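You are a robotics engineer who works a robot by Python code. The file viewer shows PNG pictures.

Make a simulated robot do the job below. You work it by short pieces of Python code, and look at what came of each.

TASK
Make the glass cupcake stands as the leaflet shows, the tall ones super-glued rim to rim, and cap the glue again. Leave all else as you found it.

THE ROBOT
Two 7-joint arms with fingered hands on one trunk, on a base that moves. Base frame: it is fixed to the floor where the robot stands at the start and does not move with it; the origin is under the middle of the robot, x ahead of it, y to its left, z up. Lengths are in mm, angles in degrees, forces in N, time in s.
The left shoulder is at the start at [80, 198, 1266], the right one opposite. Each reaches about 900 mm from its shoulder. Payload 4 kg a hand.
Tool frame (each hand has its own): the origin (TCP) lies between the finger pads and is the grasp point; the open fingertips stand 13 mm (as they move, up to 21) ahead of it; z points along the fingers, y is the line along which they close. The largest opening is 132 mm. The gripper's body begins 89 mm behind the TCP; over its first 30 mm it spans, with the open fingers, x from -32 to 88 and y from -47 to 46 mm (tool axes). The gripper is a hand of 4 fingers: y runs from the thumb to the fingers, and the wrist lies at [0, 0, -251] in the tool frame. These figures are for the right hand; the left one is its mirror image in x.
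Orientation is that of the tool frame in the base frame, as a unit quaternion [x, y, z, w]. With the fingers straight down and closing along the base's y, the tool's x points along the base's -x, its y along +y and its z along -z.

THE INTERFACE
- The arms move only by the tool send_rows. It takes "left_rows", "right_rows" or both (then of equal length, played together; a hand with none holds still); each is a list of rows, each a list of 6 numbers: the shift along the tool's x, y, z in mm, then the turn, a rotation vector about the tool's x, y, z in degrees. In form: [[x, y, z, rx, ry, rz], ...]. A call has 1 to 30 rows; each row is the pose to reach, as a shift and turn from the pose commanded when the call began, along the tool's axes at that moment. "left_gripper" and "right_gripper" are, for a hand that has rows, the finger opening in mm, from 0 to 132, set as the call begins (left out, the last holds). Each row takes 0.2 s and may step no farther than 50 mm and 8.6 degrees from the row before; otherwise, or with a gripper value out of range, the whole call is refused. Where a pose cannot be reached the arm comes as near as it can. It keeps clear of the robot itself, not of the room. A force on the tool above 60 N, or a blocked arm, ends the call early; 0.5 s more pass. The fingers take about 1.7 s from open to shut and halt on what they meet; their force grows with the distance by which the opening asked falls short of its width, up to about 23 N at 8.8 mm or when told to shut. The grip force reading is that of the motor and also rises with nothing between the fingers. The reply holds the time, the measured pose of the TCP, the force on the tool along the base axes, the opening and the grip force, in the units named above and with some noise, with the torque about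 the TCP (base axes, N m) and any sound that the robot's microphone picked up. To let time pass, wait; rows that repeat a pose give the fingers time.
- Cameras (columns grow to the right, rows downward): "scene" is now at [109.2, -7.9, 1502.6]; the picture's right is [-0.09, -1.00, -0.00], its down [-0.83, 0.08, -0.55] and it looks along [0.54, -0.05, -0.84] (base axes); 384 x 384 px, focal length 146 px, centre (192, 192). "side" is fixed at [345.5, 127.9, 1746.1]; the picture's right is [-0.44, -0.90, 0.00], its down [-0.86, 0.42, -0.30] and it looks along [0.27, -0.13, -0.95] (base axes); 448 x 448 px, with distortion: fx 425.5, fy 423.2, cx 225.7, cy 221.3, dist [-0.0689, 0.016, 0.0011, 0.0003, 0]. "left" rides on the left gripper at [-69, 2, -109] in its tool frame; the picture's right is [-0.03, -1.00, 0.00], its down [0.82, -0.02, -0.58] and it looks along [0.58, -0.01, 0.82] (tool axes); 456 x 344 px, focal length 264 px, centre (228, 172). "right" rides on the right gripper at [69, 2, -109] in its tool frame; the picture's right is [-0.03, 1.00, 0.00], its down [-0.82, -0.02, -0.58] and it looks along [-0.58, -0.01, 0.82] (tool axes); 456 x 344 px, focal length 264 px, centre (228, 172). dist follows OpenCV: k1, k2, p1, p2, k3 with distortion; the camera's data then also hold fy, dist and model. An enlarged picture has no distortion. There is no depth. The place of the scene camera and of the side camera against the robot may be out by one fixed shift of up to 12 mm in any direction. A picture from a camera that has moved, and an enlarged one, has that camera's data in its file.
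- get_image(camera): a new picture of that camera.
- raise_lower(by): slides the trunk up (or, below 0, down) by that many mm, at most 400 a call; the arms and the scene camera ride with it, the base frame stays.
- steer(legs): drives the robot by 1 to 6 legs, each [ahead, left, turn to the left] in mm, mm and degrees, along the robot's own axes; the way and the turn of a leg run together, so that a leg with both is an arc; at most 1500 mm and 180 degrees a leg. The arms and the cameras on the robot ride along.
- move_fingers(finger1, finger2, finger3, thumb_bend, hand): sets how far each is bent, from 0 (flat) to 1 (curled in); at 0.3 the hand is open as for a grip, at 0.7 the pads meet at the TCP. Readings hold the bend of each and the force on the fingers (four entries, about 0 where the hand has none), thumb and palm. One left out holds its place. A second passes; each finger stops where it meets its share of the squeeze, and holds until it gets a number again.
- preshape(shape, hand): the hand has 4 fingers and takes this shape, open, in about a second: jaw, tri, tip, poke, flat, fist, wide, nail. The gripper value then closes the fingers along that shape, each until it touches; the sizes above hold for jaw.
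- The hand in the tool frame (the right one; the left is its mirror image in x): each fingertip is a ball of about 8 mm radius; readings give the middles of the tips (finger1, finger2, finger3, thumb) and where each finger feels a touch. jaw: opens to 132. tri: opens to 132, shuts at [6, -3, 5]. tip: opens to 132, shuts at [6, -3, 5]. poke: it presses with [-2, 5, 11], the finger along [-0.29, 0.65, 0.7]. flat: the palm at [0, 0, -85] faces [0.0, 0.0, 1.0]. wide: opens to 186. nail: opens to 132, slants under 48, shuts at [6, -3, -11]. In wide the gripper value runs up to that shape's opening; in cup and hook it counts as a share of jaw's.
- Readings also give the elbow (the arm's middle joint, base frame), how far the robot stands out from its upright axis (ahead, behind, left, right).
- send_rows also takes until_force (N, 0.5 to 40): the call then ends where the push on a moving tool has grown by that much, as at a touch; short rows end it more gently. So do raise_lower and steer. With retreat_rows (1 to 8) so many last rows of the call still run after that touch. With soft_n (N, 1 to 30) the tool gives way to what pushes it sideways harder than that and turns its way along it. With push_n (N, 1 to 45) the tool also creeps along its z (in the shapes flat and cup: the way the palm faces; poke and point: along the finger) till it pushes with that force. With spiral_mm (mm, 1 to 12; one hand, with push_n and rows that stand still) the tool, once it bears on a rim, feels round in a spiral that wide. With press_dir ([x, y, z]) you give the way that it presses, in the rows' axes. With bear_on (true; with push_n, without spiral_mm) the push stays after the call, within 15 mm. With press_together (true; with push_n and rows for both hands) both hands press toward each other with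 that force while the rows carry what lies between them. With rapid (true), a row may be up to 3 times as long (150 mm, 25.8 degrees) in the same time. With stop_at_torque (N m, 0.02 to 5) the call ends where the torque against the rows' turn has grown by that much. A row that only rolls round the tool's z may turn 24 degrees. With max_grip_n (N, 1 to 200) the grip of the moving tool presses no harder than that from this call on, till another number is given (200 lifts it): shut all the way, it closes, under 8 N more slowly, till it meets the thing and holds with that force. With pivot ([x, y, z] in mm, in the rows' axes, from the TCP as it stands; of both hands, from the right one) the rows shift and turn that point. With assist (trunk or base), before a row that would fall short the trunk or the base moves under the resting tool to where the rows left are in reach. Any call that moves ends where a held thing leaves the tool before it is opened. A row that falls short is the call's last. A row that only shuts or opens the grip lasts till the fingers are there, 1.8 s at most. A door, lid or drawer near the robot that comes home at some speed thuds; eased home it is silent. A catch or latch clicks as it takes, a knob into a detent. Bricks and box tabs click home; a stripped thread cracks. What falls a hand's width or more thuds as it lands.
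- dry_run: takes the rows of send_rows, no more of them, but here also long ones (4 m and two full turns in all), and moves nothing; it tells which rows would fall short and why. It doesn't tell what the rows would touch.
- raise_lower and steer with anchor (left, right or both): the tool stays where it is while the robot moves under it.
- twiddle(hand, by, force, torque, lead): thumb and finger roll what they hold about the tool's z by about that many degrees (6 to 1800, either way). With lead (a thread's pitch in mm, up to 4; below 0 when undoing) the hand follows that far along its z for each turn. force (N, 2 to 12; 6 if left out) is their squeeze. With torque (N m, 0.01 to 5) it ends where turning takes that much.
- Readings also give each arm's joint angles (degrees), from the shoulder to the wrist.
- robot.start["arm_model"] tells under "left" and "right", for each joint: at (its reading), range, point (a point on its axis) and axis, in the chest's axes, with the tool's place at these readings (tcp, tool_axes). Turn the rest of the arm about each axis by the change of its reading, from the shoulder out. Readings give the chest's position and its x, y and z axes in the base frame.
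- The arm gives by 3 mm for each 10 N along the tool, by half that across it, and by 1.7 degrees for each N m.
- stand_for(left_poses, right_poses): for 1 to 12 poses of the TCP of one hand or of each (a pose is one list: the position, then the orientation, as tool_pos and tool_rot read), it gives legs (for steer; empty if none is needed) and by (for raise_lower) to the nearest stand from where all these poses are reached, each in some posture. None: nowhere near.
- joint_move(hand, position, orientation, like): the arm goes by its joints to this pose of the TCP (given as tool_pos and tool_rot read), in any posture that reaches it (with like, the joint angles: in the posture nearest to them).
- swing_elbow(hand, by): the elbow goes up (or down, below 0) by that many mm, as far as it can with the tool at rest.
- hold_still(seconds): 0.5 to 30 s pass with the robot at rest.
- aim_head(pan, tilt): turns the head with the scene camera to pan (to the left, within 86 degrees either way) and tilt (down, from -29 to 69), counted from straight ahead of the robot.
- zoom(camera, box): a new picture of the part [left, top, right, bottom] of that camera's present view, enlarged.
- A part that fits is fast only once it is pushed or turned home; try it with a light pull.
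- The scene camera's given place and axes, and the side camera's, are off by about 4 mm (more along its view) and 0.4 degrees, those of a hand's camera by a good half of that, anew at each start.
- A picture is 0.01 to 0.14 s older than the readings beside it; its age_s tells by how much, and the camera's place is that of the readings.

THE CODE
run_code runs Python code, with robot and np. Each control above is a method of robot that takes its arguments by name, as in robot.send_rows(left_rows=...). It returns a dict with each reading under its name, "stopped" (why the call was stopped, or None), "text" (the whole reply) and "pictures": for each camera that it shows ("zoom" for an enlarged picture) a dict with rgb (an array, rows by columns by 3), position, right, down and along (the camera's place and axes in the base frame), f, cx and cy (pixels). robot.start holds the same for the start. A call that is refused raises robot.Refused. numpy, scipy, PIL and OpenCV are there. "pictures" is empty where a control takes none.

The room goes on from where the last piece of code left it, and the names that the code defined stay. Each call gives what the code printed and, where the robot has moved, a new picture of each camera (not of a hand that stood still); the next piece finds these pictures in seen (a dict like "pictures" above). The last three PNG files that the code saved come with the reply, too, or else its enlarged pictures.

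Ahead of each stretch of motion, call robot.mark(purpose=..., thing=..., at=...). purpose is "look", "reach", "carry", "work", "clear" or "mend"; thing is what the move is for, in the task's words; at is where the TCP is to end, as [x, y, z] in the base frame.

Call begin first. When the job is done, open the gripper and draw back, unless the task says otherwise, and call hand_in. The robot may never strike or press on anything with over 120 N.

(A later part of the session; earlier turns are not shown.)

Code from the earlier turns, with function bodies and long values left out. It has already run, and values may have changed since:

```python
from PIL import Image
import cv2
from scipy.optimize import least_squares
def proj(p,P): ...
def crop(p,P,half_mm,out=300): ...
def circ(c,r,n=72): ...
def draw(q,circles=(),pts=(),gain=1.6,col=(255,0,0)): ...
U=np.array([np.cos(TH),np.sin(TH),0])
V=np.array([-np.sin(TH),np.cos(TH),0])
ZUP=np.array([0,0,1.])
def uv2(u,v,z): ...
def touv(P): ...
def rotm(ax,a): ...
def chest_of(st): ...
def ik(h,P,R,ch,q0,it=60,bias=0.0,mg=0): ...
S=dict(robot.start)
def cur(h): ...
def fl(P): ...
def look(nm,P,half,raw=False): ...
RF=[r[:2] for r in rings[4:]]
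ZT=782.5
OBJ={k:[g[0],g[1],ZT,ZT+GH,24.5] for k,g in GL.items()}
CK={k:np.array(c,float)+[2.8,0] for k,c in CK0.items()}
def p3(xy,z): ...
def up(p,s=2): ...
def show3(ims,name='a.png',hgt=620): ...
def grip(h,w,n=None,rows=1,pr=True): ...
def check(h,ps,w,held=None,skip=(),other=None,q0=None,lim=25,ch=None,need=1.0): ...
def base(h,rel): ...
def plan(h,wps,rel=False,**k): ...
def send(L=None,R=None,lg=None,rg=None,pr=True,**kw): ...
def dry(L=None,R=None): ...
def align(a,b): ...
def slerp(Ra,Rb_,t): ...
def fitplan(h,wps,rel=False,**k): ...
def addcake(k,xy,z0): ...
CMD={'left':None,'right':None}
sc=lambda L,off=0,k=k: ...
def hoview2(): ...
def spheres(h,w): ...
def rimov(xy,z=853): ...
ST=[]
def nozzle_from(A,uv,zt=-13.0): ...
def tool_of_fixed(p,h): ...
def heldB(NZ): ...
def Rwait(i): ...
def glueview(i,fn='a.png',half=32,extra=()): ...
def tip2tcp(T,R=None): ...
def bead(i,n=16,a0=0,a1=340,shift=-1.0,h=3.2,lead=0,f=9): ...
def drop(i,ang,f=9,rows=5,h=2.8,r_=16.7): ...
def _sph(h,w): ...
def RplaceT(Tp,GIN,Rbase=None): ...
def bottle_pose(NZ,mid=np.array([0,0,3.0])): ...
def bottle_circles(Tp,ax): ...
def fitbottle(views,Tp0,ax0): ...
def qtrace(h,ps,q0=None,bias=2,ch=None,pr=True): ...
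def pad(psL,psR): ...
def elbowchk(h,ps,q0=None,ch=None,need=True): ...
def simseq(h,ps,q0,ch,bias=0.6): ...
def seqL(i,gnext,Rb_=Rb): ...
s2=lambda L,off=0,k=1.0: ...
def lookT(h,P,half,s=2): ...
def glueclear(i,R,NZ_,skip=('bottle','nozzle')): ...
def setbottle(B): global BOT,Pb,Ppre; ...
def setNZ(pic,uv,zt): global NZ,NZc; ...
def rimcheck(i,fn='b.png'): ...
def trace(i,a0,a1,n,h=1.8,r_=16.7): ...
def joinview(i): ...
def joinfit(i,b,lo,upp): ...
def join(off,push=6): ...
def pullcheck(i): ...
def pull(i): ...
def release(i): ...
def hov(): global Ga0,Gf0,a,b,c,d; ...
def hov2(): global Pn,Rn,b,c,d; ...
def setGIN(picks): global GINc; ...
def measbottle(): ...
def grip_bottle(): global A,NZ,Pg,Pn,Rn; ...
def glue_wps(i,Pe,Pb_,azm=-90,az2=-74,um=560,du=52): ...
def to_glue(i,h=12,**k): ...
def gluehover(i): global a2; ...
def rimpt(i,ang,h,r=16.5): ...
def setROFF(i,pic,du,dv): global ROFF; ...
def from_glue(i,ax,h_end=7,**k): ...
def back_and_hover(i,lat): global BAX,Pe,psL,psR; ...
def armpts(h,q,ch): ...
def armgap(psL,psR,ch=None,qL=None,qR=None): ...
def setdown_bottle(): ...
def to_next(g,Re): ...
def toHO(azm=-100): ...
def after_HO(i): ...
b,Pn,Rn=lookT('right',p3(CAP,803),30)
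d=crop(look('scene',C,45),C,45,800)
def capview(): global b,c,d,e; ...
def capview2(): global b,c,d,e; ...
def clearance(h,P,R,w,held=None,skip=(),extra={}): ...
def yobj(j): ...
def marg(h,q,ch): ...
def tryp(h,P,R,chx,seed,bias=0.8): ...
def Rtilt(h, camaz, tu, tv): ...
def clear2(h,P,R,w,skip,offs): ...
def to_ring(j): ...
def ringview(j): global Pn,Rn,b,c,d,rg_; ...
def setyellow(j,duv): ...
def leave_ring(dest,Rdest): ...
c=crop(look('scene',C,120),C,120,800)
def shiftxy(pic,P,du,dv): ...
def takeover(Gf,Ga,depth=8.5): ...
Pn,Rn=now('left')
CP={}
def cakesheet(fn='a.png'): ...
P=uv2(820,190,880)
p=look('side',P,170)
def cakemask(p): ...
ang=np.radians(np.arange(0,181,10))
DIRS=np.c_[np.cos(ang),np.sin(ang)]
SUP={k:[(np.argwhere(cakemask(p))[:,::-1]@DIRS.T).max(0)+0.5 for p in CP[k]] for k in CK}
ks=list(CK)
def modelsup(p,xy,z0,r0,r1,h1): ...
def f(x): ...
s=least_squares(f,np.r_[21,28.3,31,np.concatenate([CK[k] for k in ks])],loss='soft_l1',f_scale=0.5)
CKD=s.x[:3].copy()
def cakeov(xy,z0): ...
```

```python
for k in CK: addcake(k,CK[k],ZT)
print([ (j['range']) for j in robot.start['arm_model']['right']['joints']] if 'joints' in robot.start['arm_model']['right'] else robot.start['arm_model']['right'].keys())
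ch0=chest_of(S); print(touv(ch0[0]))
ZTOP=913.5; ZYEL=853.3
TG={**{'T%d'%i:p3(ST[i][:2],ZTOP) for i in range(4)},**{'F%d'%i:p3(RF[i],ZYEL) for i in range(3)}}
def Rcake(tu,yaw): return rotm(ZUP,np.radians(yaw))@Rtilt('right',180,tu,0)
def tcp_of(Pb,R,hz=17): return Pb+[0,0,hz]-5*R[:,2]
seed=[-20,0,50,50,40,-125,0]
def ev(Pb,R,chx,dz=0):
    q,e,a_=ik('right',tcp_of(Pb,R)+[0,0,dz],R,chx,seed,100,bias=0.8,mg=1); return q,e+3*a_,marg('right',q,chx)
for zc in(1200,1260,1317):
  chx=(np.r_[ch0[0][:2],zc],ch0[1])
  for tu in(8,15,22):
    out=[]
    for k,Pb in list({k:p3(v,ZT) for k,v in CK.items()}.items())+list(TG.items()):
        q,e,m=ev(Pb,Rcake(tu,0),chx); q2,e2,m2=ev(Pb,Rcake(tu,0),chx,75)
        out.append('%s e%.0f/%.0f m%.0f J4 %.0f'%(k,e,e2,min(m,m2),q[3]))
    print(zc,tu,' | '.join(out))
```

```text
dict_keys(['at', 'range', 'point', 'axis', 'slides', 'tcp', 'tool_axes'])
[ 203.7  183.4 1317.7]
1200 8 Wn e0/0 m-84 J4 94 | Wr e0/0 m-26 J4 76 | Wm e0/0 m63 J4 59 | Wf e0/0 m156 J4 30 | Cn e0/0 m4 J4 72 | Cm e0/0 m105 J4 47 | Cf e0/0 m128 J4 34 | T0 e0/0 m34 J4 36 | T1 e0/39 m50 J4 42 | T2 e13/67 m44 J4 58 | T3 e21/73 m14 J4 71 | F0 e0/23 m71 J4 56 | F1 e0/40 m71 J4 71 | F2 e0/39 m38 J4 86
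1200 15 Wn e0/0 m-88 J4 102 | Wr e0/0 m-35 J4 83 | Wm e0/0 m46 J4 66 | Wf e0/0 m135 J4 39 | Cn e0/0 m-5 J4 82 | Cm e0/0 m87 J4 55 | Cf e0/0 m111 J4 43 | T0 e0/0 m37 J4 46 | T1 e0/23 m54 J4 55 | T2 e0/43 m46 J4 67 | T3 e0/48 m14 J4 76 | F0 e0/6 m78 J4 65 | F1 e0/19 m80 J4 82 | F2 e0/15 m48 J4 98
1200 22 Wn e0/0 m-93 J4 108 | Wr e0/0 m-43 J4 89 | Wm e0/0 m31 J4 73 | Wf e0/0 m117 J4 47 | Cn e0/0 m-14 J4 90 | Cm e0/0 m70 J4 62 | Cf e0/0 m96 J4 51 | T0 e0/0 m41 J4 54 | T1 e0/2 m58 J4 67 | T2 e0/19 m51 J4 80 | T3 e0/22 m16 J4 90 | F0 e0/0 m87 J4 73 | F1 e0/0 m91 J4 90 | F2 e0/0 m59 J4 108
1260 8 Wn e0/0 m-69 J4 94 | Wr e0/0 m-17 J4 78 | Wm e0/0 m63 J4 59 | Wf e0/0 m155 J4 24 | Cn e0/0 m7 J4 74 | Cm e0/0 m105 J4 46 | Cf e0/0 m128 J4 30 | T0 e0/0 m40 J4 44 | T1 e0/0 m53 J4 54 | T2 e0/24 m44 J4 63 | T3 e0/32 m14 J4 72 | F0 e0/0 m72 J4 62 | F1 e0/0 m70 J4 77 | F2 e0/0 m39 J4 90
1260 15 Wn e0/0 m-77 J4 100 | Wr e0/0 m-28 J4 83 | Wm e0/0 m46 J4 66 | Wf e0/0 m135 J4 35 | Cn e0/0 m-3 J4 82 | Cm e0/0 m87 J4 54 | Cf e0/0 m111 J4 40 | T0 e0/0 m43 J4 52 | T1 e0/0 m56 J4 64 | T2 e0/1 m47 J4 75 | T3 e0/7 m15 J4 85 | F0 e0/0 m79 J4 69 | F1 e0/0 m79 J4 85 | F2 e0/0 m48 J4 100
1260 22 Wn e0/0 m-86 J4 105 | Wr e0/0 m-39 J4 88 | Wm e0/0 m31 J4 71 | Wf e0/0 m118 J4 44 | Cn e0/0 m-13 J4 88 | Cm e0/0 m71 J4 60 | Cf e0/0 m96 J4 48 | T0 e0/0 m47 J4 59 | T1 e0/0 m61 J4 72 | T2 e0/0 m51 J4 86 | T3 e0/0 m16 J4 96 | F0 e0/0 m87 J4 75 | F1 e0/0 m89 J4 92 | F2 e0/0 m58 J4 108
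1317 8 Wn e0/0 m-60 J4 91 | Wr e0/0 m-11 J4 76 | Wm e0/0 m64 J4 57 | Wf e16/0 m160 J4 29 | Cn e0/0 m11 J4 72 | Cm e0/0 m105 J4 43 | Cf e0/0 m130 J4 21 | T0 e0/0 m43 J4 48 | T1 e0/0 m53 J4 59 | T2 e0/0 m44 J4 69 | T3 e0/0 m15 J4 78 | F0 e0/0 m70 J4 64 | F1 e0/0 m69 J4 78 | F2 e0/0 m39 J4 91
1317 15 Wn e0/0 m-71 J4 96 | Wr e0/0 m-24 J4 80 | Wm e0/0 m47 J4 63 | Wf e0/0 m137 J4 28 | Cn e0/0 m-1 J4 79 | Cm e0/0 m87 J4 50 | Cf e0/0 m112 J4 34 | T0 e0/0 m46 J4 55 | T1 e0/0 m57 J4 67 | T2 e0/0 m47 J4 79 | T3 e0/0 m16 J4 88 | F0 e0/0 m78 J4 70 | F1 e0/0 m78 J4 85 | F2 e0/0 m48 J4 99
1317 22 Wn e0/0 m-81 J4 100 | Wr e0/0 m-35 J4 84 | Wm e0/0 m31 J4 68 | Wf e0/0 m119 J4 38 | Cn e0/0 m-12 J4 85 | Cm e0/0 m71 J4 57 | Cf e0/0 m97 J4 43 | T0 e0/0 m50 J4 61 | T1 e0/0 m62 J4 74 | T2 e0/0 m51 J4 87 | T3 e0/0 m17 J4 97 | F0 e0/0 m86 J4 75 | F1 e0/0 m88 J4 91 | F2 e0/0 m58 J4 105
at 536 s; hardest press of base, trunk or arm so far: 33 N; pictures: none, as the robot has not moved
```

```python
def addcake(k,xy,z0):
    OBJ[k]=[xy[0],xy[1],z0+18,z0+36,29]; OBJ[k+'_b']=[xy[0],xy[1],z0,z0+18,26]; OBJ[k+'_m']=[xy[0],xy[1],z0+36,z0+45,25.5]; OBJ[k+'_t']=[xy[0],xy[1],z0+45,z0+55,19]; OBJ[k+'_p']=[xy[0],xy[1],z0+55,z0+67,9]
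def cakekeys(k): return tuple(k+s_ for s_ in('','_b','_m','_t','_p'))
def delcake(k):
    for s_ in cakekeys(k): OBJ.pop(s_,None)
for k in CK: addcake(k,CK[k],ZT)
def room(Pb,R,w,skip=(),lim=30,dzs=(0,10,20,35,55),ch=None):
    ps=[(tcp_of(Pb,R)+[0,0,dz],R) for dz in dzs]; q,e,m=ev(Pb,R,ch or ch0)
    print('   e%.0f m%.0f'%(e,m),end=''); check('right',ps,w,skip=skip,q0=q,need=None,lim=lim,ch=ch or ch0)
print('Wf'); 
for yaw in(0,-12): room(p3(CK['Wf'],ZT),Rcake(13,yaw),62,skip=('table',))
print('Cf')
for yaw,tu,tv in((0,13,0),(0,12,-8),(20,14,0),(30,15,0),(90,0,12),(90,5,12),(70,10,10)):
    R_=rotm(ZUP,np.radians(yaw))@Rtilt('right',180,tu,tv); print(yaw,tu,tv,np.round(touv(R_[:,2]*100)),np.round(touv(R_[:,0]*100)),end=''); room(p3(CK['Cf'],ZT),R_,58,skip=cakekeys('Wf')+('table',))
```

```text
Wf
   e0 m161 check right 5 rows; ik (0.0, 0.0, 4) q [ 15.1  43.3  13.7  34.   31.6 -93.9 -77.1] {'Wf': (4.7, 1, 5), 'Cm': (29.0, 0, 11), 'Cf': (8.4, 0, 6), 'Wf_t': (14.8, 3, 5), 'Wf_p': (24.7, 3, 5), 'Cf_t': (15.3, 0, 7), 'Cf_p': (20.5, 0, 7), 'Wf_b': (7.9, 0, 10), 'Wf_m': (8.2, 2, 5), 'Cf_b': (18.6, 0, 16), 'Cf_m': (11.1, 0, 6)}
   e0 m156 check right 5 rows; ik (0.0, 0.0, 4) q [ 13.9  42.4  14.9  34.1  28.5 -93.7 -63.7] {'Wf': (4.7, 1, 5), 'Cm': (18.0, 0, 11), 'Cf': (4.1, 0, 16), 'Wf_t': (14.8, 3, 5), 'Wf_p': (24.7, 3, 5), 'Cm_t': (22.8, 0, 12), 'Cm_p': (28.1, 0, 13), 'Cf_t': (10.5, 0, 17), 'Cf_p': (19.1, 0, 17), 'Wf_b': (7.9, 0, 15), 'Wf_m': (8.2, 2, 5), 'Cm_b': (24.5, 0, 11), 'Cm_m': (20.6, 0, 12), 'Cf_b': (12.7, 0, 16), 'Cf_m': (7.6, 1, 16)}
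Cf
0 13 0 [ 22.   0. -97.] [-97.   0. -22.]   e0 m127 check right 5 rows; ik (0.0, 0.0, 4) q [  5.8  36.   19.9  38.2  31.1 -97.5 -66. ] {'lips': (-4.6, 0, 15), 'leaflet': (9.4, 4, 20), 'Cf': (2.9, 1, 5), 'Cf_t': (12.9, 3, 5), 'Cf_p': (22.9, 3, 5), 'Cf_b': (6.0, 0, 15), 'Cf_m': (6.4, 2, 5)}
0 12 -8 [ 21.  14. -97.] [-98.   0. -21.]   e0 m142 check right 5 rows; ik (0.0, 0.0, 4) q [  9.3  40.   17.   35.1  39.9 -98.  -70.6] {'lips': (0.8, 0, 15), 'leaflet': (16.7, 4, 17), 'Cf': (2.0, 0, 5), 'Cf_t': (12.0, 2, 5), 'Cf_p': (22.0, 3, 5), 'Cf_b': (5.4, 0, 10), 'Cf_m': (5.5, 1, 5)}
20 14 0 [ 23.   8. -97.] [-91. -33. -24.]   e0 m133 check right 5 rows; ik (0.0, 0.0, 4) q [  8.   37.1  18.2  38.6  36.5 -97.9 -88.2] {'lips': (0.6, 0, 15), 'leaflet': (11.5, 4, 17), 'Cf': (2.8, 0, 5), 'Cf_t': (12.9, 3, 5), 'Cf_p': (22.8, 3, 5), 'Cf_b': (6.0, 0, 10), 'Cf_m': (6.3, 2, 5)}
30 15 0 [ 22.  13. -97.] [-84. -48. -26.]   e0 m138 check right 5 rows; ik (0.0, 0.0, 4) q [  9.2  38.4  16.8  38.2  39.5 -98.1 -99.4] {'lips': (4.1, 0, 5), 'wall': (24.9, 4, 1), 'leaflet': (16.2, 4, 17), 'Cf': (2.8, 1, 0), 'Cf_t': (12.9, 2, 0), 'Cf_p': (22.8, 3, 0), 'Cf_b': (6.0, 0, 15), 'Cf_m': (6.3, 2, 0)}
90 0 12 [ 21.  -0. -98.] [  -0. -100.   -0.]   e0 m132 check right 5 rows; ik (0.0, 0.0, 4) q [   5.8   39.4   13.6   41.8   31.9  -99.6 -155. ] {'lips': (10.4, 0, 5), 'wall': (16.7, 4, 2), 'leaflet': (16.4, 2, 22), 'Cf': (2.2, 0, 10), 'Cf_t': (12.2, 2, 10), 'Cf_p': (22.2, 3, 10), 'Cf_b': (5.6, 0, 5), 'Cf_m': (5.7, 1, 10)}
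90 5 12 [ 21.   9. -97.] [  -0. -100.   -9.]   e0 m138 check right 5 rows; ik (0.0, 0.0, 4) q [   8.    40.5   12.6   41.1   37.3  -99.7 -156.8] {'lips': (10.0, 0, 5), 'wall': (16.7, 4, 2), 'leaflet': (28.8, 2, 22), 'Cf': (1.9, 0, 0), 'Cf_t': (11.9, 2, 0), 'Cf_p': (21.9, 3, 0), 'Cf_b': (5.3, 0, 15), 'Cf_m': (5.4, 1, 0)}
70 10 10 [ 22.  10. -97.] [-34. -93. -17.]   e0 m137 check right 5 rows; ik (0.0, 0.0, 4) q [   8.4   38.9   14.6   40.7   38.1  -99.  -137.2] {'lips': (0.0, 0, 5), 'wall': (14.5, 0, 1), 'leaflet': (15.7, 4, 7), 'Cf': (1.8, 0, 0), 'Cf_t': (11.8, 2, 0), 'Cf_p': (21.8, 3, 0), 'Cf_b': (5.3, 1, 15), 'Cf_m': (5.3, 1, 0)}
at 536 s; hardest press of base, trunk or arm so far: 33 N; pictures: none, as the robot has not moved
```

```python
HZ=19
def tcp_of(Pb,R,hz=None): return Pb+[0,0,HZ if hz is None else hz]-5*R[:,2]
CMD['right']=None; PR0,RR0=base('right',False)
Rk=Rcake(13,0); Pk=tcp_of(p3(CK['Wf'],ZT),Rk)
psR=fitplan('right',[(PR0+[0,0,32],RR0,9),(PR0+[0,0,105]-4*U,RR0,24),(uv2(635,130,985),slerp(RR0,Rk,0.5),40),(uv2(745,-125,975),Rk,42),(Pk+[0,0,100]-12*U,Rk,36),(Pk+[0,0,55],Rk,18)])
check('right',psR,62,need=None,lim=40); Q,m=elbowchk('right',psR,need=False); print(np.round(m)); t=dry(R=psR)
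```

```text
right cmd [594.6 222.7 841.4] meas-cmd [-0.4  0.3  0.6] rot [-0.11, 0.16, 0.13]
 check right 27 rows; ik (0.0, 0.0, 26) q [ 15.1  42.8  15.4  32.9  31.6 -93.9 -77.1] {'board': (36.9, 0, 10), 'Wf': (28.6, 26, 10), 'Cf': (36.3, 26, 15), 'B1': (34.7, 0, 1), 'B0': (39.4, 0, 6), 'Wf_t': (19.7, 26, 10), 'Wf_p': (25.1, 26, 10), 'Cf_t': (33.0, 26, 15), 'Cf_p': (37.3, 26, 16), 'T2f': (39.9, 9, 0), 'T1': (33.4, 0, 3), 'T1f': (28.9, 0, 3), 'T0': (37.9, 0, 8), 'T0f': (33.4, 0, 8), 'F1': (7.0, 0, 11), 'F1f': (3.1, 0, 11), 'F0': (6.9, 0, 5), 'F0f': (2.9, 1, 5), 'Wf_m': (22.2, 26, 10), 'Cf_m': (32.4, 26, 15)}
    right minJ2 -29 at 11; trunk margin 17 at 14 [15.0, 202.0, -155.0] |J6|min 96 end [15, 45, 8, 40, 33, -96, -76]
[ 63.  63.  63.  63.  64.  65.  66.  66.  63.  57.  48.  38.  29.  21.  17.  18.  24.  35.  51.  71.  91. 111. 129. 140. 145. 149. 150.]
 dry: every row is in reach
at 536 s; hardest press of base, trunk or arm so far: 33 N; pictures: scene, side
```

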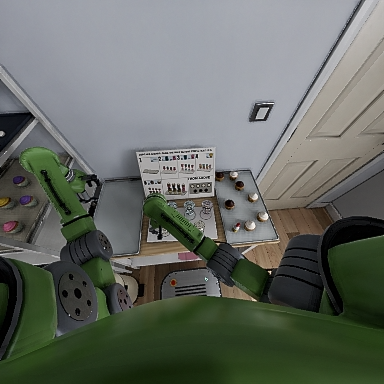

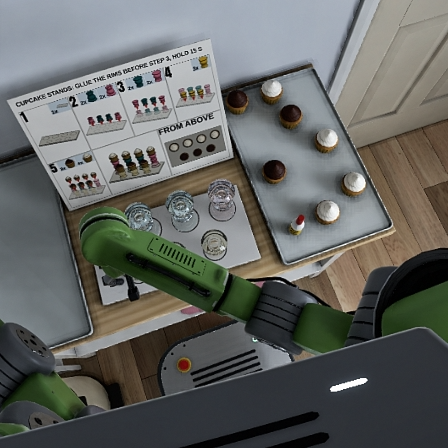

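```python
robot.mark(purpose='reach',thing='far white cupcake',at=fl(Pk))
r=send(R=psR)
def cakeview(xy,z0,fn='a.png'):
    global b,Pn,Rn
    b,Pn,Rn=lookT('right',p3(xy,z0+30),55,s=2); Image.fromarray(draw(b,cakeov(xy,z0),gain=1.3)).save(fn)
cakeview(CK['Wf'],ZT)
TP={k:[crop(look(nm,P,50),P,42,340) for nm in('side','scene')] for k,P in TG.items()}
def topsheet(fn='b.png'):
    ks=list(TG); rows=[]
    for i in (0,1):
        for grp in (ks[:4],ks[4:]):
            ims=[draw(TP[k][i],[circ(TG[k]-[0,0,0.7],28.8,40)],gain=1.3) for k in grp]
            while len(ims)<4: ims.append(np.zeros_like(ims[0]))
            rows.append(np.hstack(ims))
    Image.fromarray(np.vstack(rows)).save(fn)
topsheet()
```

```text
t 542.0 stopped None | chest z 1318.8
  l [ 770.3  507.6 1008.6] z [0.207, -0.001, -0.978] F [-0.3, 0.0, 0.0] w 56.2 gf 0.2 q [29, -7, 78, 50, 63, -143, 30]
  r [ 878.2 -260.   861.5] z [0.225, -0.004, -0.974] F [0.2, -0.3, 0.2] w 62.6 gf 0.0 q [15, 41, 17, 34, 32, -95, -76]
   hardest press of base, trunk or arm so far 33 N
at 542 s; hardest press of base, trunk or arm so far: 33 N; pictures: scene, right, side, a.png, b.png
```

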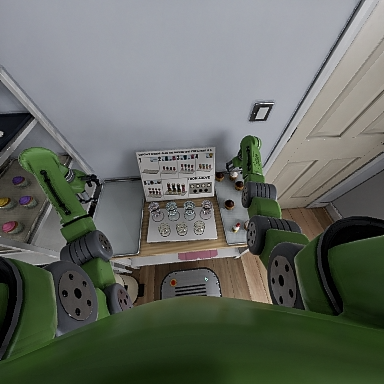

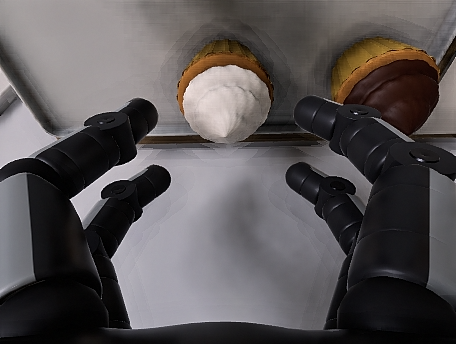

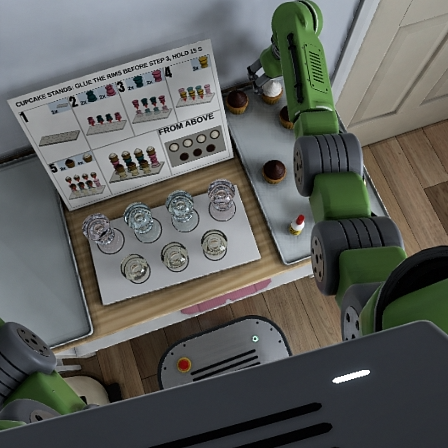

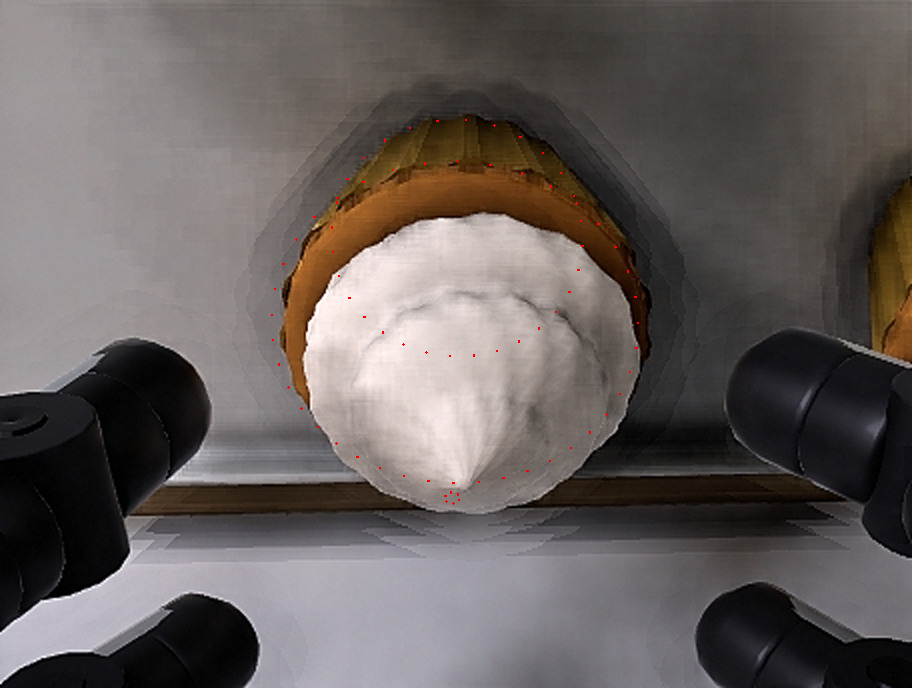

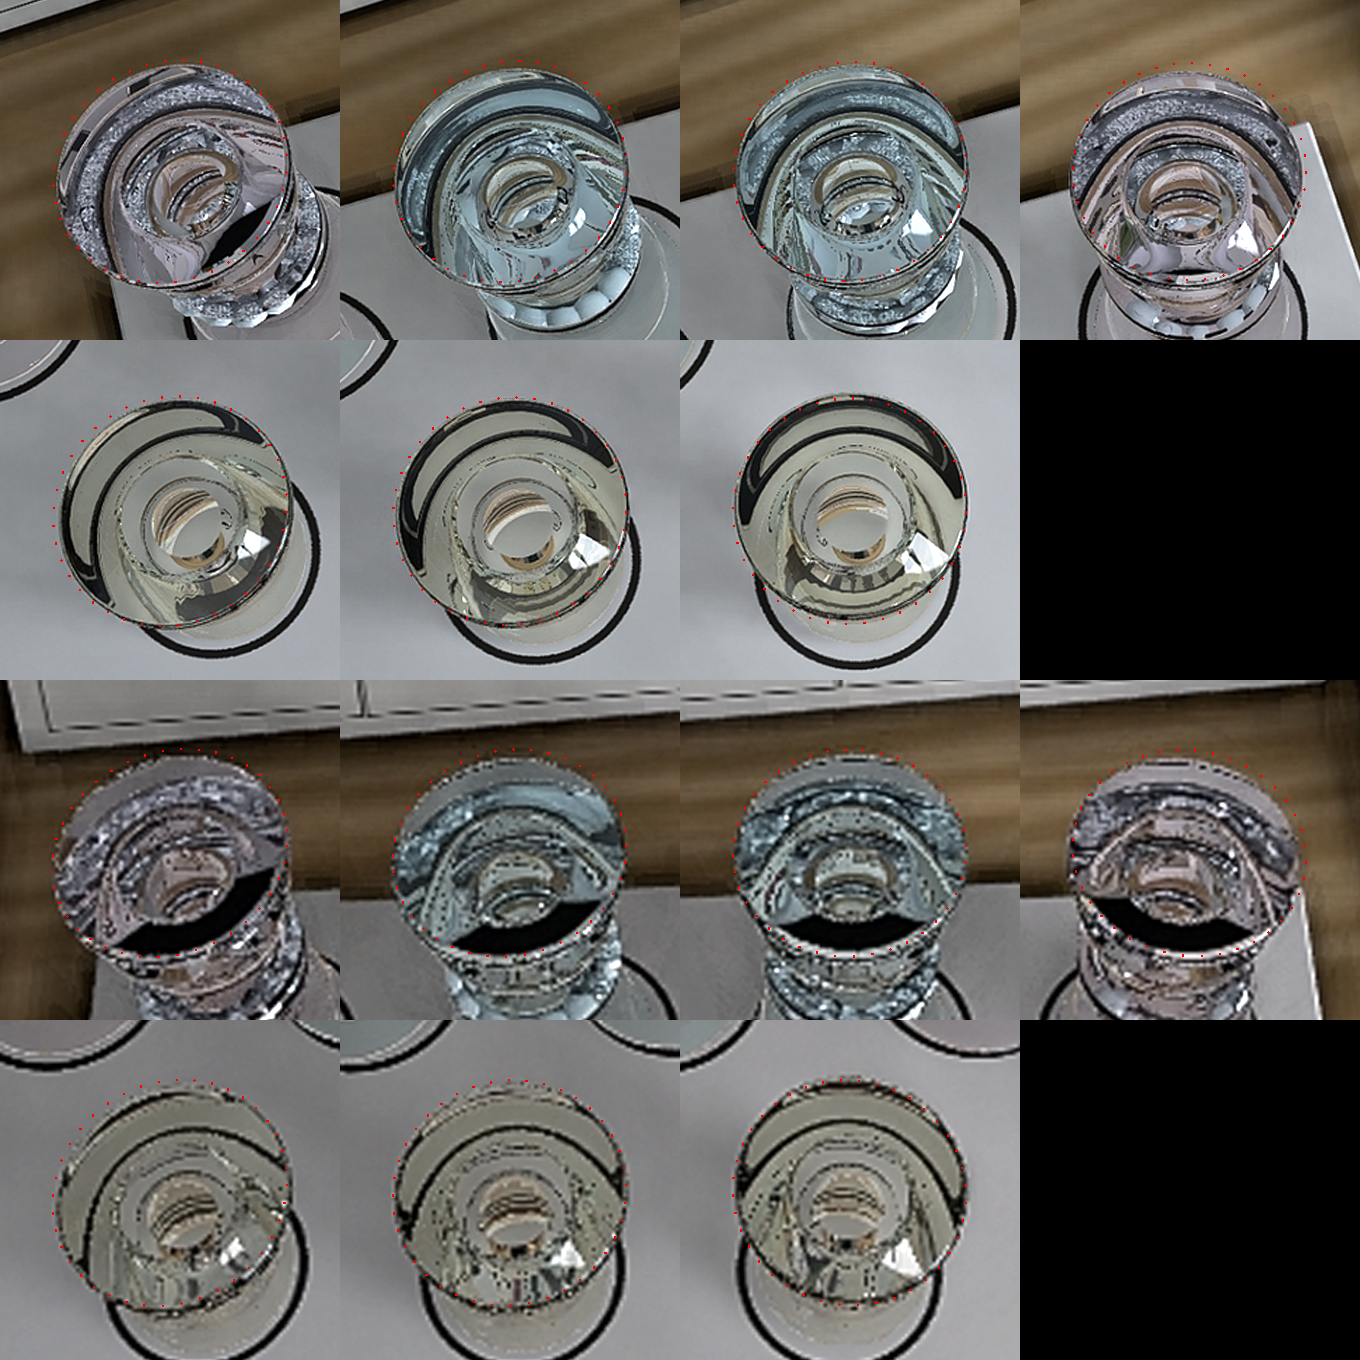

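```python
for k,(du,dv) in {'T0':(-1.2,0),'T1':(-1.2,0),'T2':(-1.1,0),'T3':(-1.8,0.5),'F0':(-0.8,-1),'F1':(-0.5,-0.2),'F2':(0.7,0)}.items(): TG[k]=TG[k]+du*U+dv*V
off=cur('right')[0]-base('right',False)[0]; print(off)
ps=plan('right',[(Pk-0.6*off,Rk,16)]); check('right',ps,62,need=2)
robot.mark(purpose='reach',thing='far white cupcake',at=fl(Pk))
r=send(R=ps,pr=False); print(cur('right')[0],Pk)
grip('right',0,5,rows=5)
cakeview(CK['Wf'],ZT)
```

```text
[0.6 1.2 0.1]
 check right 6 rows; ik (0.0, 0.0, 5) q [ 15.1  50.1   2.3  28.1  26.6 -80.4 -83. ] {'table': (6.9, 5, 10), 'Wf': (3.9, 5, 5), 'Cf': (9.6, 5, 6), 'Wf_t': (14.3, 2, 5), 'Wf_p': (24.5, 2, 5), 'Cf_t': (17.0, 5, 7), 'Cf_p': (21.4, 5, 7), 'Wf_b': (7.3, 5, 15), 'Wf_m': (7.6, 3, 5), 'Cf_b': (20.2, 5, 16), 'Cf_m': (11.7, 5, 6)}
[ 876.3 -261.9  806.7] [ 877.6 -261.2  806.4]
t 545.7 stopped None | chest z 1318.8
  l [ 770.2  507.5 1008.8] z [0.207, -0.001, -0.978] F [-0.1, -0.6, 0.3] w 56.2 gf 0.0 q [29, -7, 78, 50, 63, -143, 30]
  r [ 876.1 -261.8  806.3] z [0.225, -0.002, -0.974] F [-0.1, -0.3, 0.4] w 36.1 gf 4.9 q [15, 48, 6, 27, 27, -81, -83]
   left_mean force [0.05, 0.09, -0.03]
   right_mean force [0.09, 0.22, 0.01]
   right_touch [[15.2, 19.4, 3.5], [-16.7, 20.2, 3.0], [-15.9, -20.2, 3.2], [15.0, -19.6, 3.9]]
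   hardest press of base, trunk or arm so far 33 N
   tips [[18.3, 24.6, 4.9], [-17.7, 25.2, 4.5], [-17.7, -25.6, 5.0], [18.5, -24.8, 5.1]] ff [4.0, 3.9, 4.9, 0.1, 2.9, 0.0]
at 546 s; hardest press of base, trunk or arm so far: 33 N; pictures: scene, right, side, a.png
```

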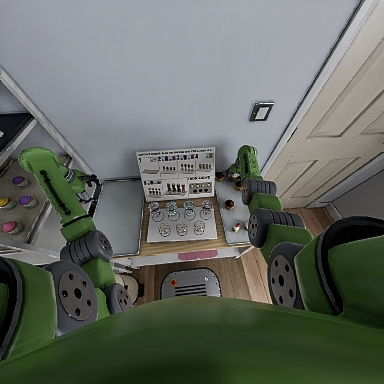

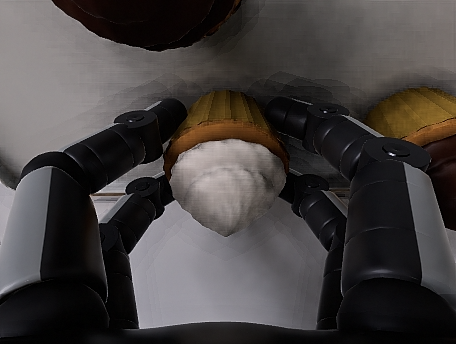

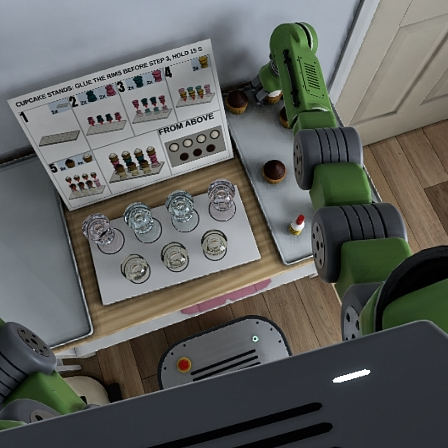

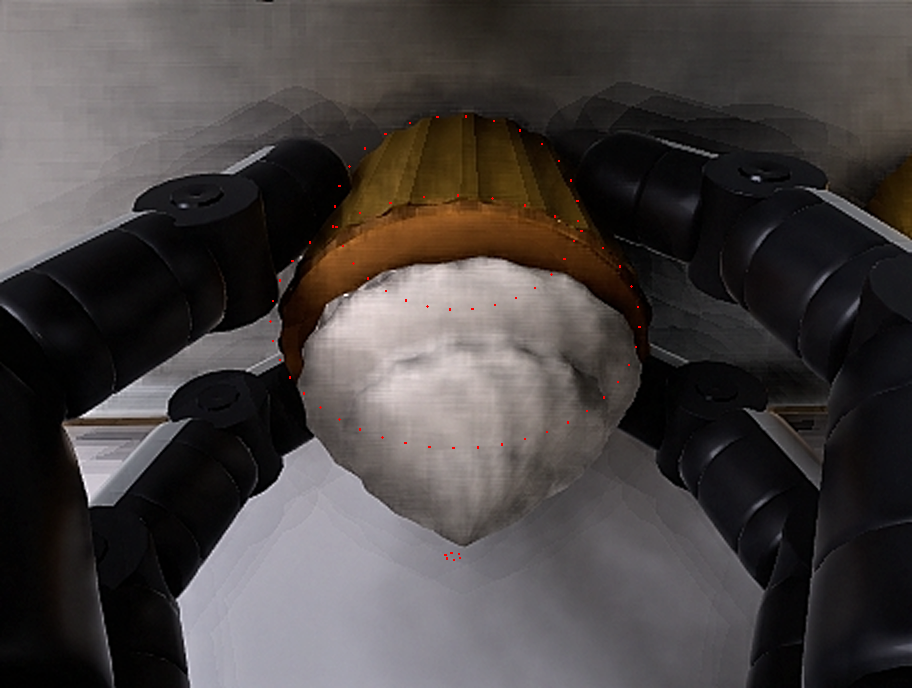

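```python
def cake_held():
    Pb,ax=CIN; e1=np.cross(ax,[0,1,0]); e1/=np.linalg.norm(e1); e2=np.cross(ax,e1); t=np.linspace(0,2*np.pi,12,endpoint=False)
    return np.array([[*(Pb+4*ax+19*(e1*np.cos(a_)+e2*np.sin(a_))),4] for a_ in t]+[[*(Pb+30*ax+24*(e1*np.cos(a_)+e2*np.sin(a_))),5] for a_ in t]+[[*(Pb+4*ax),4],[*(Pb+42*ax),23]])
def took(k):
    global CIN
    Pn,Rn=cur('right'); tips=np.array(S['right_fingertips']); c_=tips.mean(0)
    ax=Rn.T@ZUP; h=(Pn+Rn@c_)[2]-ZT; Pb=c_-h*ax; CIN=(Pb,ax); print(' CIN',Pb,'by cameras',Rn.T@(p3(CK[k],ZT)-Pn),'h',h); delcake(k)
def place_pose(tk,yaw,dz):
    R_=rotm(ZUP,np.radians(yaw))@RKp; R_=align(R_@CIN[1],ZUP)@R_; return TG[tk]+[0,0,dz]-R_@CIN[0],R_
took('Wf'); RKp=Rk
PR0,RR0=base('right',False); Pt,Rt=place_pose('T0',8,10)
psR=fitplan('right',[(PR0+[0,0,22],RR0,8),(PR0+[0,0,100]-14*U,RR0,24),(uv2(735,-115,975),RR0,36),(uv2(660,70,985),slerp(RR0,Rt,0.4),38),(Pt+[0,0,34]-25*V,Rt,36),(Pt+[0,0,16],Rt,16),(Pt,Rt,10)])
check('right',psR[1:],38,held=cake_held(),need=None,lim=40); Q,m=elbowchk('right',psR,need=False); armgap([cur('left')],psR); t=dry(R=psR)
```

```text
CIN [ 4.6 -0.1 23.4] by cameras [ 2.9  0.8 23.8] h 18.971461820949344
 check right 28 rows; ik (0.0, 0.0, 27) q [ -46.7   -0.6   65.3   47.3   36.8 -127.1   -8.4] {'table': (7.5, 0, 30), 'Cm': (26.2, 0, 11), 'Cf': (20.6, 0, 6), 'Cm_t': (35.1, 2, 11), 'Cf_t': (24.9, 0, 7), 'Cf_p': (27.2, 0, 7), 'T1': (33.6, 27, 10), 'T1f': (30.0, 27, 10), 'T0': (9.0, 27, 27), 'T0f': (9.0, 27, 27), 'Cm_b': (32.4, 0, 10), 'Cm_m': (29.1, 0, 11), 'Cf_b': (31.2, 0, 16), 'Cf_m': (20.9, 0, 6)}
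    right minJ2 -31 at 17; trunk margin 7 at 14 [9.0, 195.0, -153.0] |J6|min 81 end [-47, 1, 62, 51, 38, -129, -7]
    arm gap 98 at row 28 (np.int64(13), np.int64(19))
 dry: every row is in reach
at 546 s; hardest press of base, trunk or arm so far: 33 N; pictures: scene, side
```

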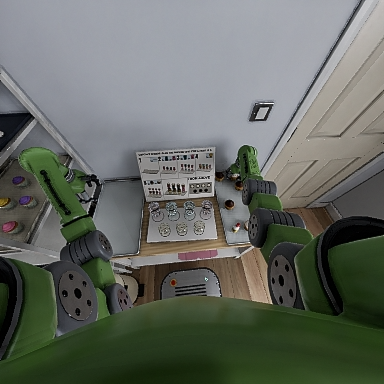

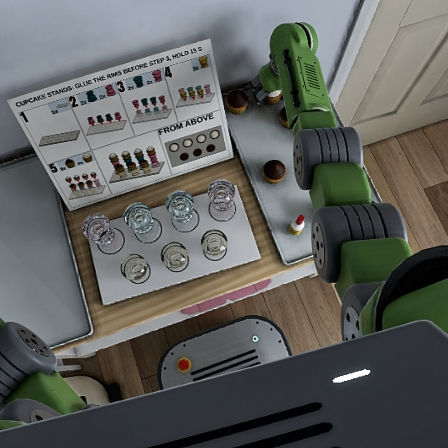

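```python
psR=fitplan('right',[(PR0+[0,0,22],RR0,8),(PR0+[0,0,100]-14*U,RR0,24),(uv2(765,-105,975),RR0,36),(uv2(705,70,985),slerp(RR0,Rt,0.4),38),(Pt+[0,0,34]-25*V+5*U,Rt,36),(Pt+[0,0,16],Rt,16),(Pt,Rt,10)])
check('right',psR[1:],38,held=cake_held(),need=5,lim=40); Q,m=elbowchk('right',psR)
robot.mark(purpose='carry',thing='white cupcake, to the left pink stand',at=fl(Pt-[0,0,10]))
r=send(R=psR)
def overview(tk):
    global b,c,d,Pn,Rn
    C=TG[tk]; b,Pn,Rn=lookT('right',C+[0,0,22],55,s=2); c=crop(look('side',C+[0,0,20],60),C+[0,0,20],55,600); d=crop(look('scene',C+[0,0,20],60),C+[0,0,20],55,600)
    Pc,Rc=cur('right'); Pb=Pc+Rc@CIN[0]; print('cake bottom',Pb,'off uv',touv(Pb-C))
    def dd(x):
        y=dict(x); y['rgb']=draw(x,cakeov(Pb[:2],Pb[2]),gain=1.3); return draw(y,[circ(C-[0,0,0.7],28.8,60)],gain=1,col=(0,255,0))
    Image.fromarray(dd(b)).save('a.png'); show3([dd(c),dd(d)],'b.png',600)
overview('T0')
```

```text
check right 27 rows; ik (0.0, 0.0, 26) q [ -46.7   -0.7   65.7   46.9   36.6 -126.9   -8.6] {'table': (7.6, 0, 30), 'Cm': (26.3, 0, 11), 'Cf': (20.7, 0, 6), 'Cm_t': (35.1, 2, 11), 'Cf_t': (24.9, 0, 7), 'Cf_p': (27.2, 0, 7), 'T1': (33.6, 26, 10), 'T1f': (30.0, 26, 10), 'T0': (9.0, 26, 27), 'T0f': (9.0, 26, 27), 'Cm_b': (32.5, 0, 10), 'Cm_m': (29.1, 0, 11), 'Cf_b': (31.3, 0, 16), 'Cf_m': (20.9, 0, 6)}
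    right minJ2 -20 at 16; trunk margin 24 at 14 [29.0, 201.0, -160.0] |J6|min 81 end [-47, 1, 61, 52, 38, -130, -7]
t 552.4 stopped None | chest z 1314.3
  l [ 770.4  509.4 1008.3] z [0.207, -0.001, -0.978] F [0.2, -0.4, -0.3] w 56.2 gf 0.0 q [29, -7, 78, 50, 63, -144, 30]
  r [690.3 255.2 947.1] z [0.219, 0.029, -0.975] F [0.0, -0.5, -0.7] w 35.7 gf 4.9 q [-46, 0, 64, 49, 38, -129, -8]
   right_touch [[15.9, 20.7, 3.5], [-16.4, 19.7, 3.1], [-15.9, -19.9, 3.0], [16.6, -19.9, 4.3]]
   hardest press of base, trunk or arm so far 33 N
cake bottom [691.  255.1 923.3] off uv [ 1.2 -0.2  9.8]
at 552 s; hardest press of base, trunk or arm so far: 33 N; pictures: scene, right, side, a.png, b.png
```

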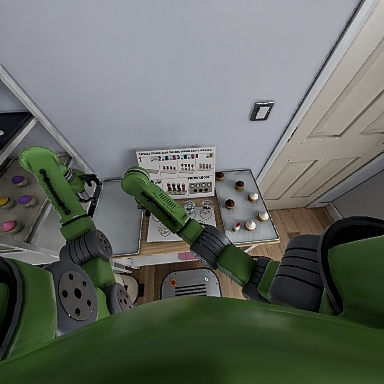

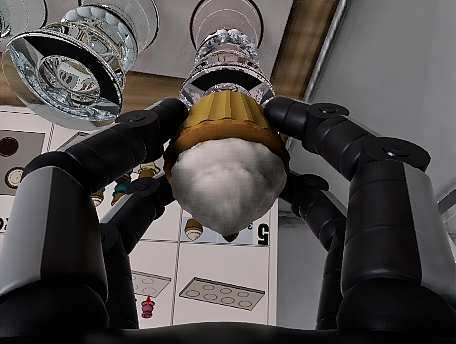

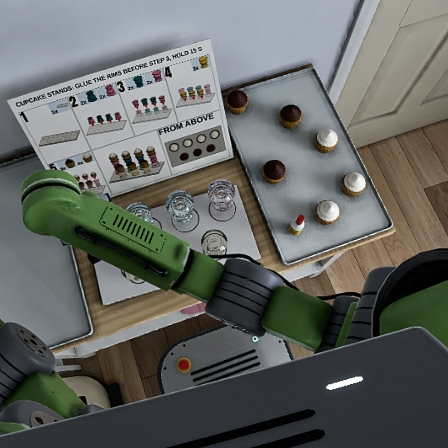

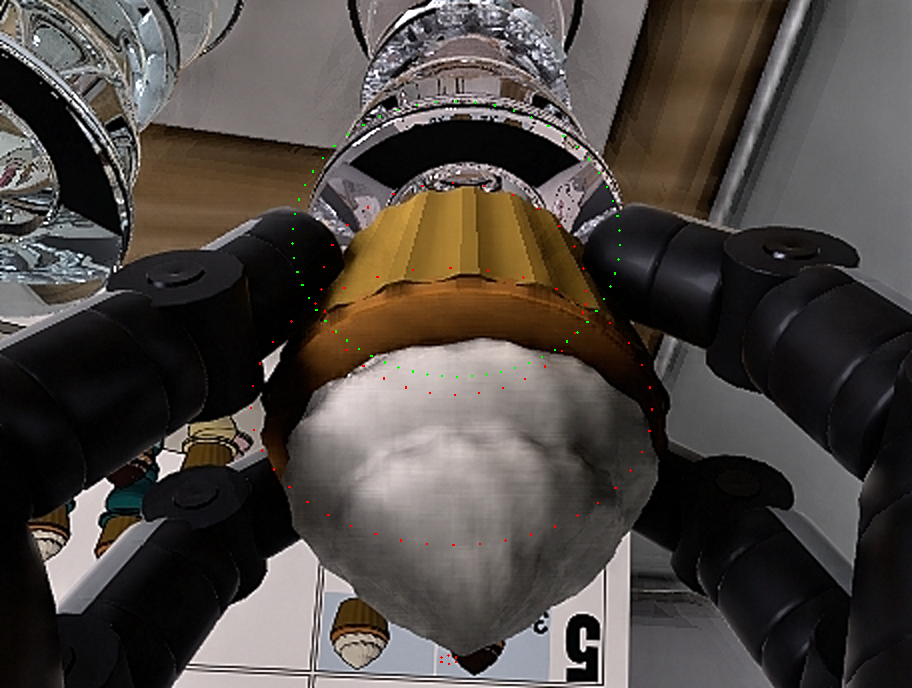

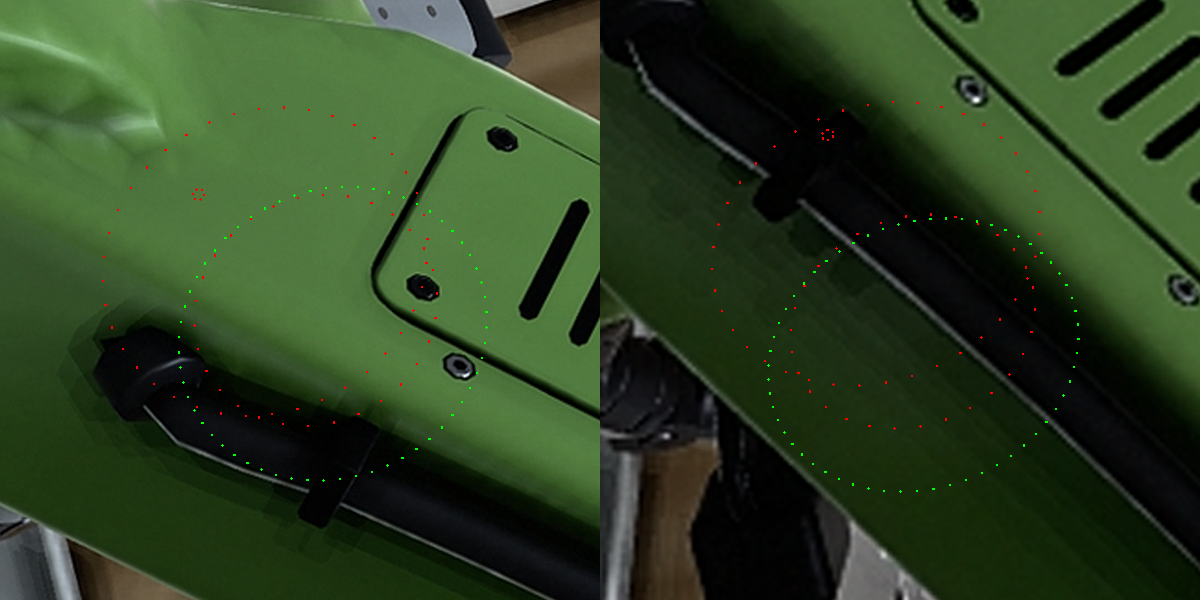

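```python
def setcake(tk,duv,w=58):
    P0,R0=base('right',False); Pt=P0+duv[0]*U+duv[1]*V; Pc,Rc=cur('right'); dz=(Pc+Rc@CIN[0])[2]-TG[tk][2]
    robot.mark(purpose='carry',thing=('white' if tk[0]=='T' else 'chocolate')+' cupcake, set down on its stand',at=fl(Pt-[0,0,dz]))
    r=send(R=plan('right',[(Pt-[0,0,dz-4],R0,4),(Pt-[0,0,dz+5],R0,2)],W=1),until_force=2.2)
    Pc,Rc=cur('right'); o=touv(Pc+Rc@CIN[0]-TG[tk]); print('bottom off',o); assert r['stopped'] and abs(o[2])<3.5
    robot.mark(purpose='clear',thing='cupcake on its stand',at=S['right_tool_pos'])
    grip('right',w); CMD['right']=None; addcake('K'+tk,TG[tk][:2],TG[tk][2]); overview(tk)
setcake('T0',(-1.0,0.0))
```

```text
t 554.3 stopped None | chest z 1314.3
  l [ 770.3  509.4 1008.3] z [0.207, -0.001, -0.978] F [-0.6, -0.2, -0.4] w 56.2 gf 0.0 q [29, -7, 78, 50, 63, -144, 30]
  r [687.3 257.  932.5] z [0.219, 0.029, -0.975] F [-0.9, 0.2, 1.4] w 35.7 gf 4.6 q [-47, 0, 63, 49, 37, -126, -9]
   right_touch [[15.6, 19.9, 4.2], [-15.9, 20.4, 2.8], [-16.8, -20.3, 3.2], [16.1, -20.6, 4.5]]
   hardest press of base, trunk or arm so far 33 N
bottom off [-2.   1.2 -4.8]
Traceback (most recent call last):
  File "code215", line 8, in <module>
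    setcake('T0',(-1.0,0.0))
    ~~~~~~~^^^^^^^^^^^^^^^^^
  File "code215", line 5, in setcake
    Pc,Rc=cur('right'); o=touv(Pc+Rc@CIN[0]-TG[tk]); print('bottom off',o); assert r['stopped'] and abs(o[2])<3.5
                                                                                   ^^^^^^^^^^^^^^^^^^^^^^^^^^^^^^
AssertionError
at 554 s; hardest press of base, trunk or arm so far: 33 N; pictures: scene, right, side
```

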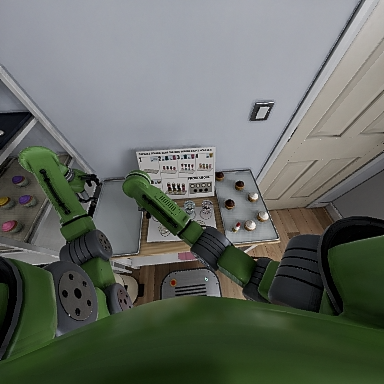

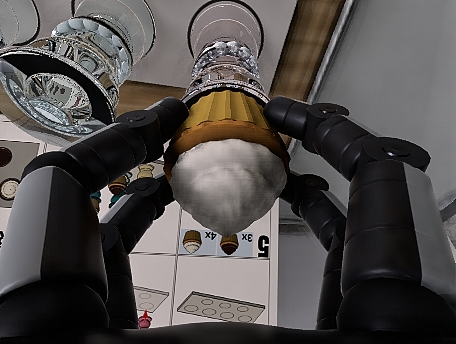

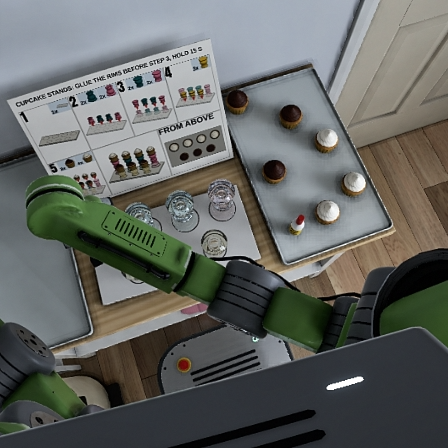

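```python
overview('T0')
Fs=[]
for i in range(12):
    rr=robot.get_image(camera='right')
    if 'right_force' in rr: Fs.append(rr['right_force'])
print([k for k in rr.keys()][:40]); print(np.mean(Fs,0) if Fs else None)
```

```text
cake bottom [688.  256.9 908.7] off uv [-2.   1.2 -4.8]
['stopped', 'text', 'taken', 'pictures']
None
at 554 s; hardest press of base, trunk or arm so far: 33 N; pictures: a.png, b.png
```

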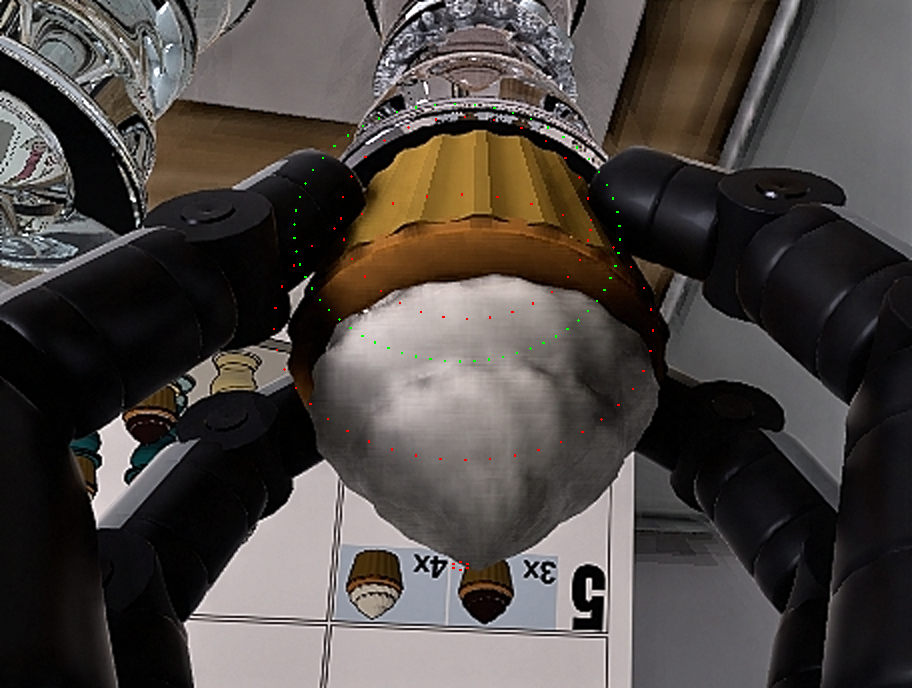

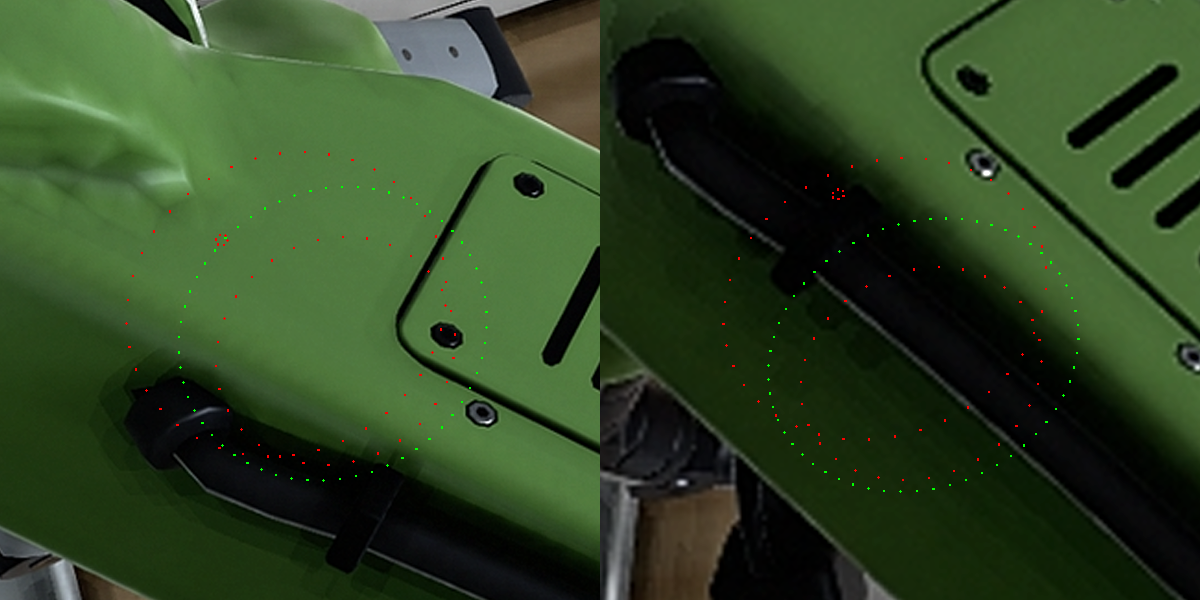

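```python
robot.mark(purpose='clear',thing='white cupcake on the left pink stand',at=S['right_tool_pos'])
grip('right',60); CMD['right']=None; addcake('KT0',TG['T0'][:2]-1*U[:2]+1.5*V[:2],TG['T0'][2]-1); overview('T0')
```

```text
t 555.6 stopped None | chest z 1314.3
  l [ 770.3  509.4 1008.2] z [0.207, -0.001, -0.978] F [-0.3, 0.3, -1.1] w 56.2 gf 0.1 q [29, -7, 78, 50, 63, -144, 30]
  r [687.7 255.4 933.6] z [0.219, 0.029, -0.975] F [-0.4, 0.1, 1.1] w 59.5 gf 0.0 q [-47, 0, 63, 49, 37, -126, -9]
   left_mean force [0.17, 0.13, 0.02]
   right_mean force [0.03, -0.07, 0.61]
   hardest press of base, trunk or arm so far 33 N
   tips [[18.5, 37.0, 5.1], [-17.2, 37.7, 5.0], [-17.9, -36.9, 4.4], [17.6, -37.3, 4.5]] ff [0.0, 0.0, 0.0, 0.0, 0.1, 0.0]
cake bottom [688.4 255.3 909.8] off uv [-1.4 -0.3 -3.7]
at 556 s; hardest press of base, trunk or arm so far: 33 N; pictures: scene, right, side, a.png, b.png
```

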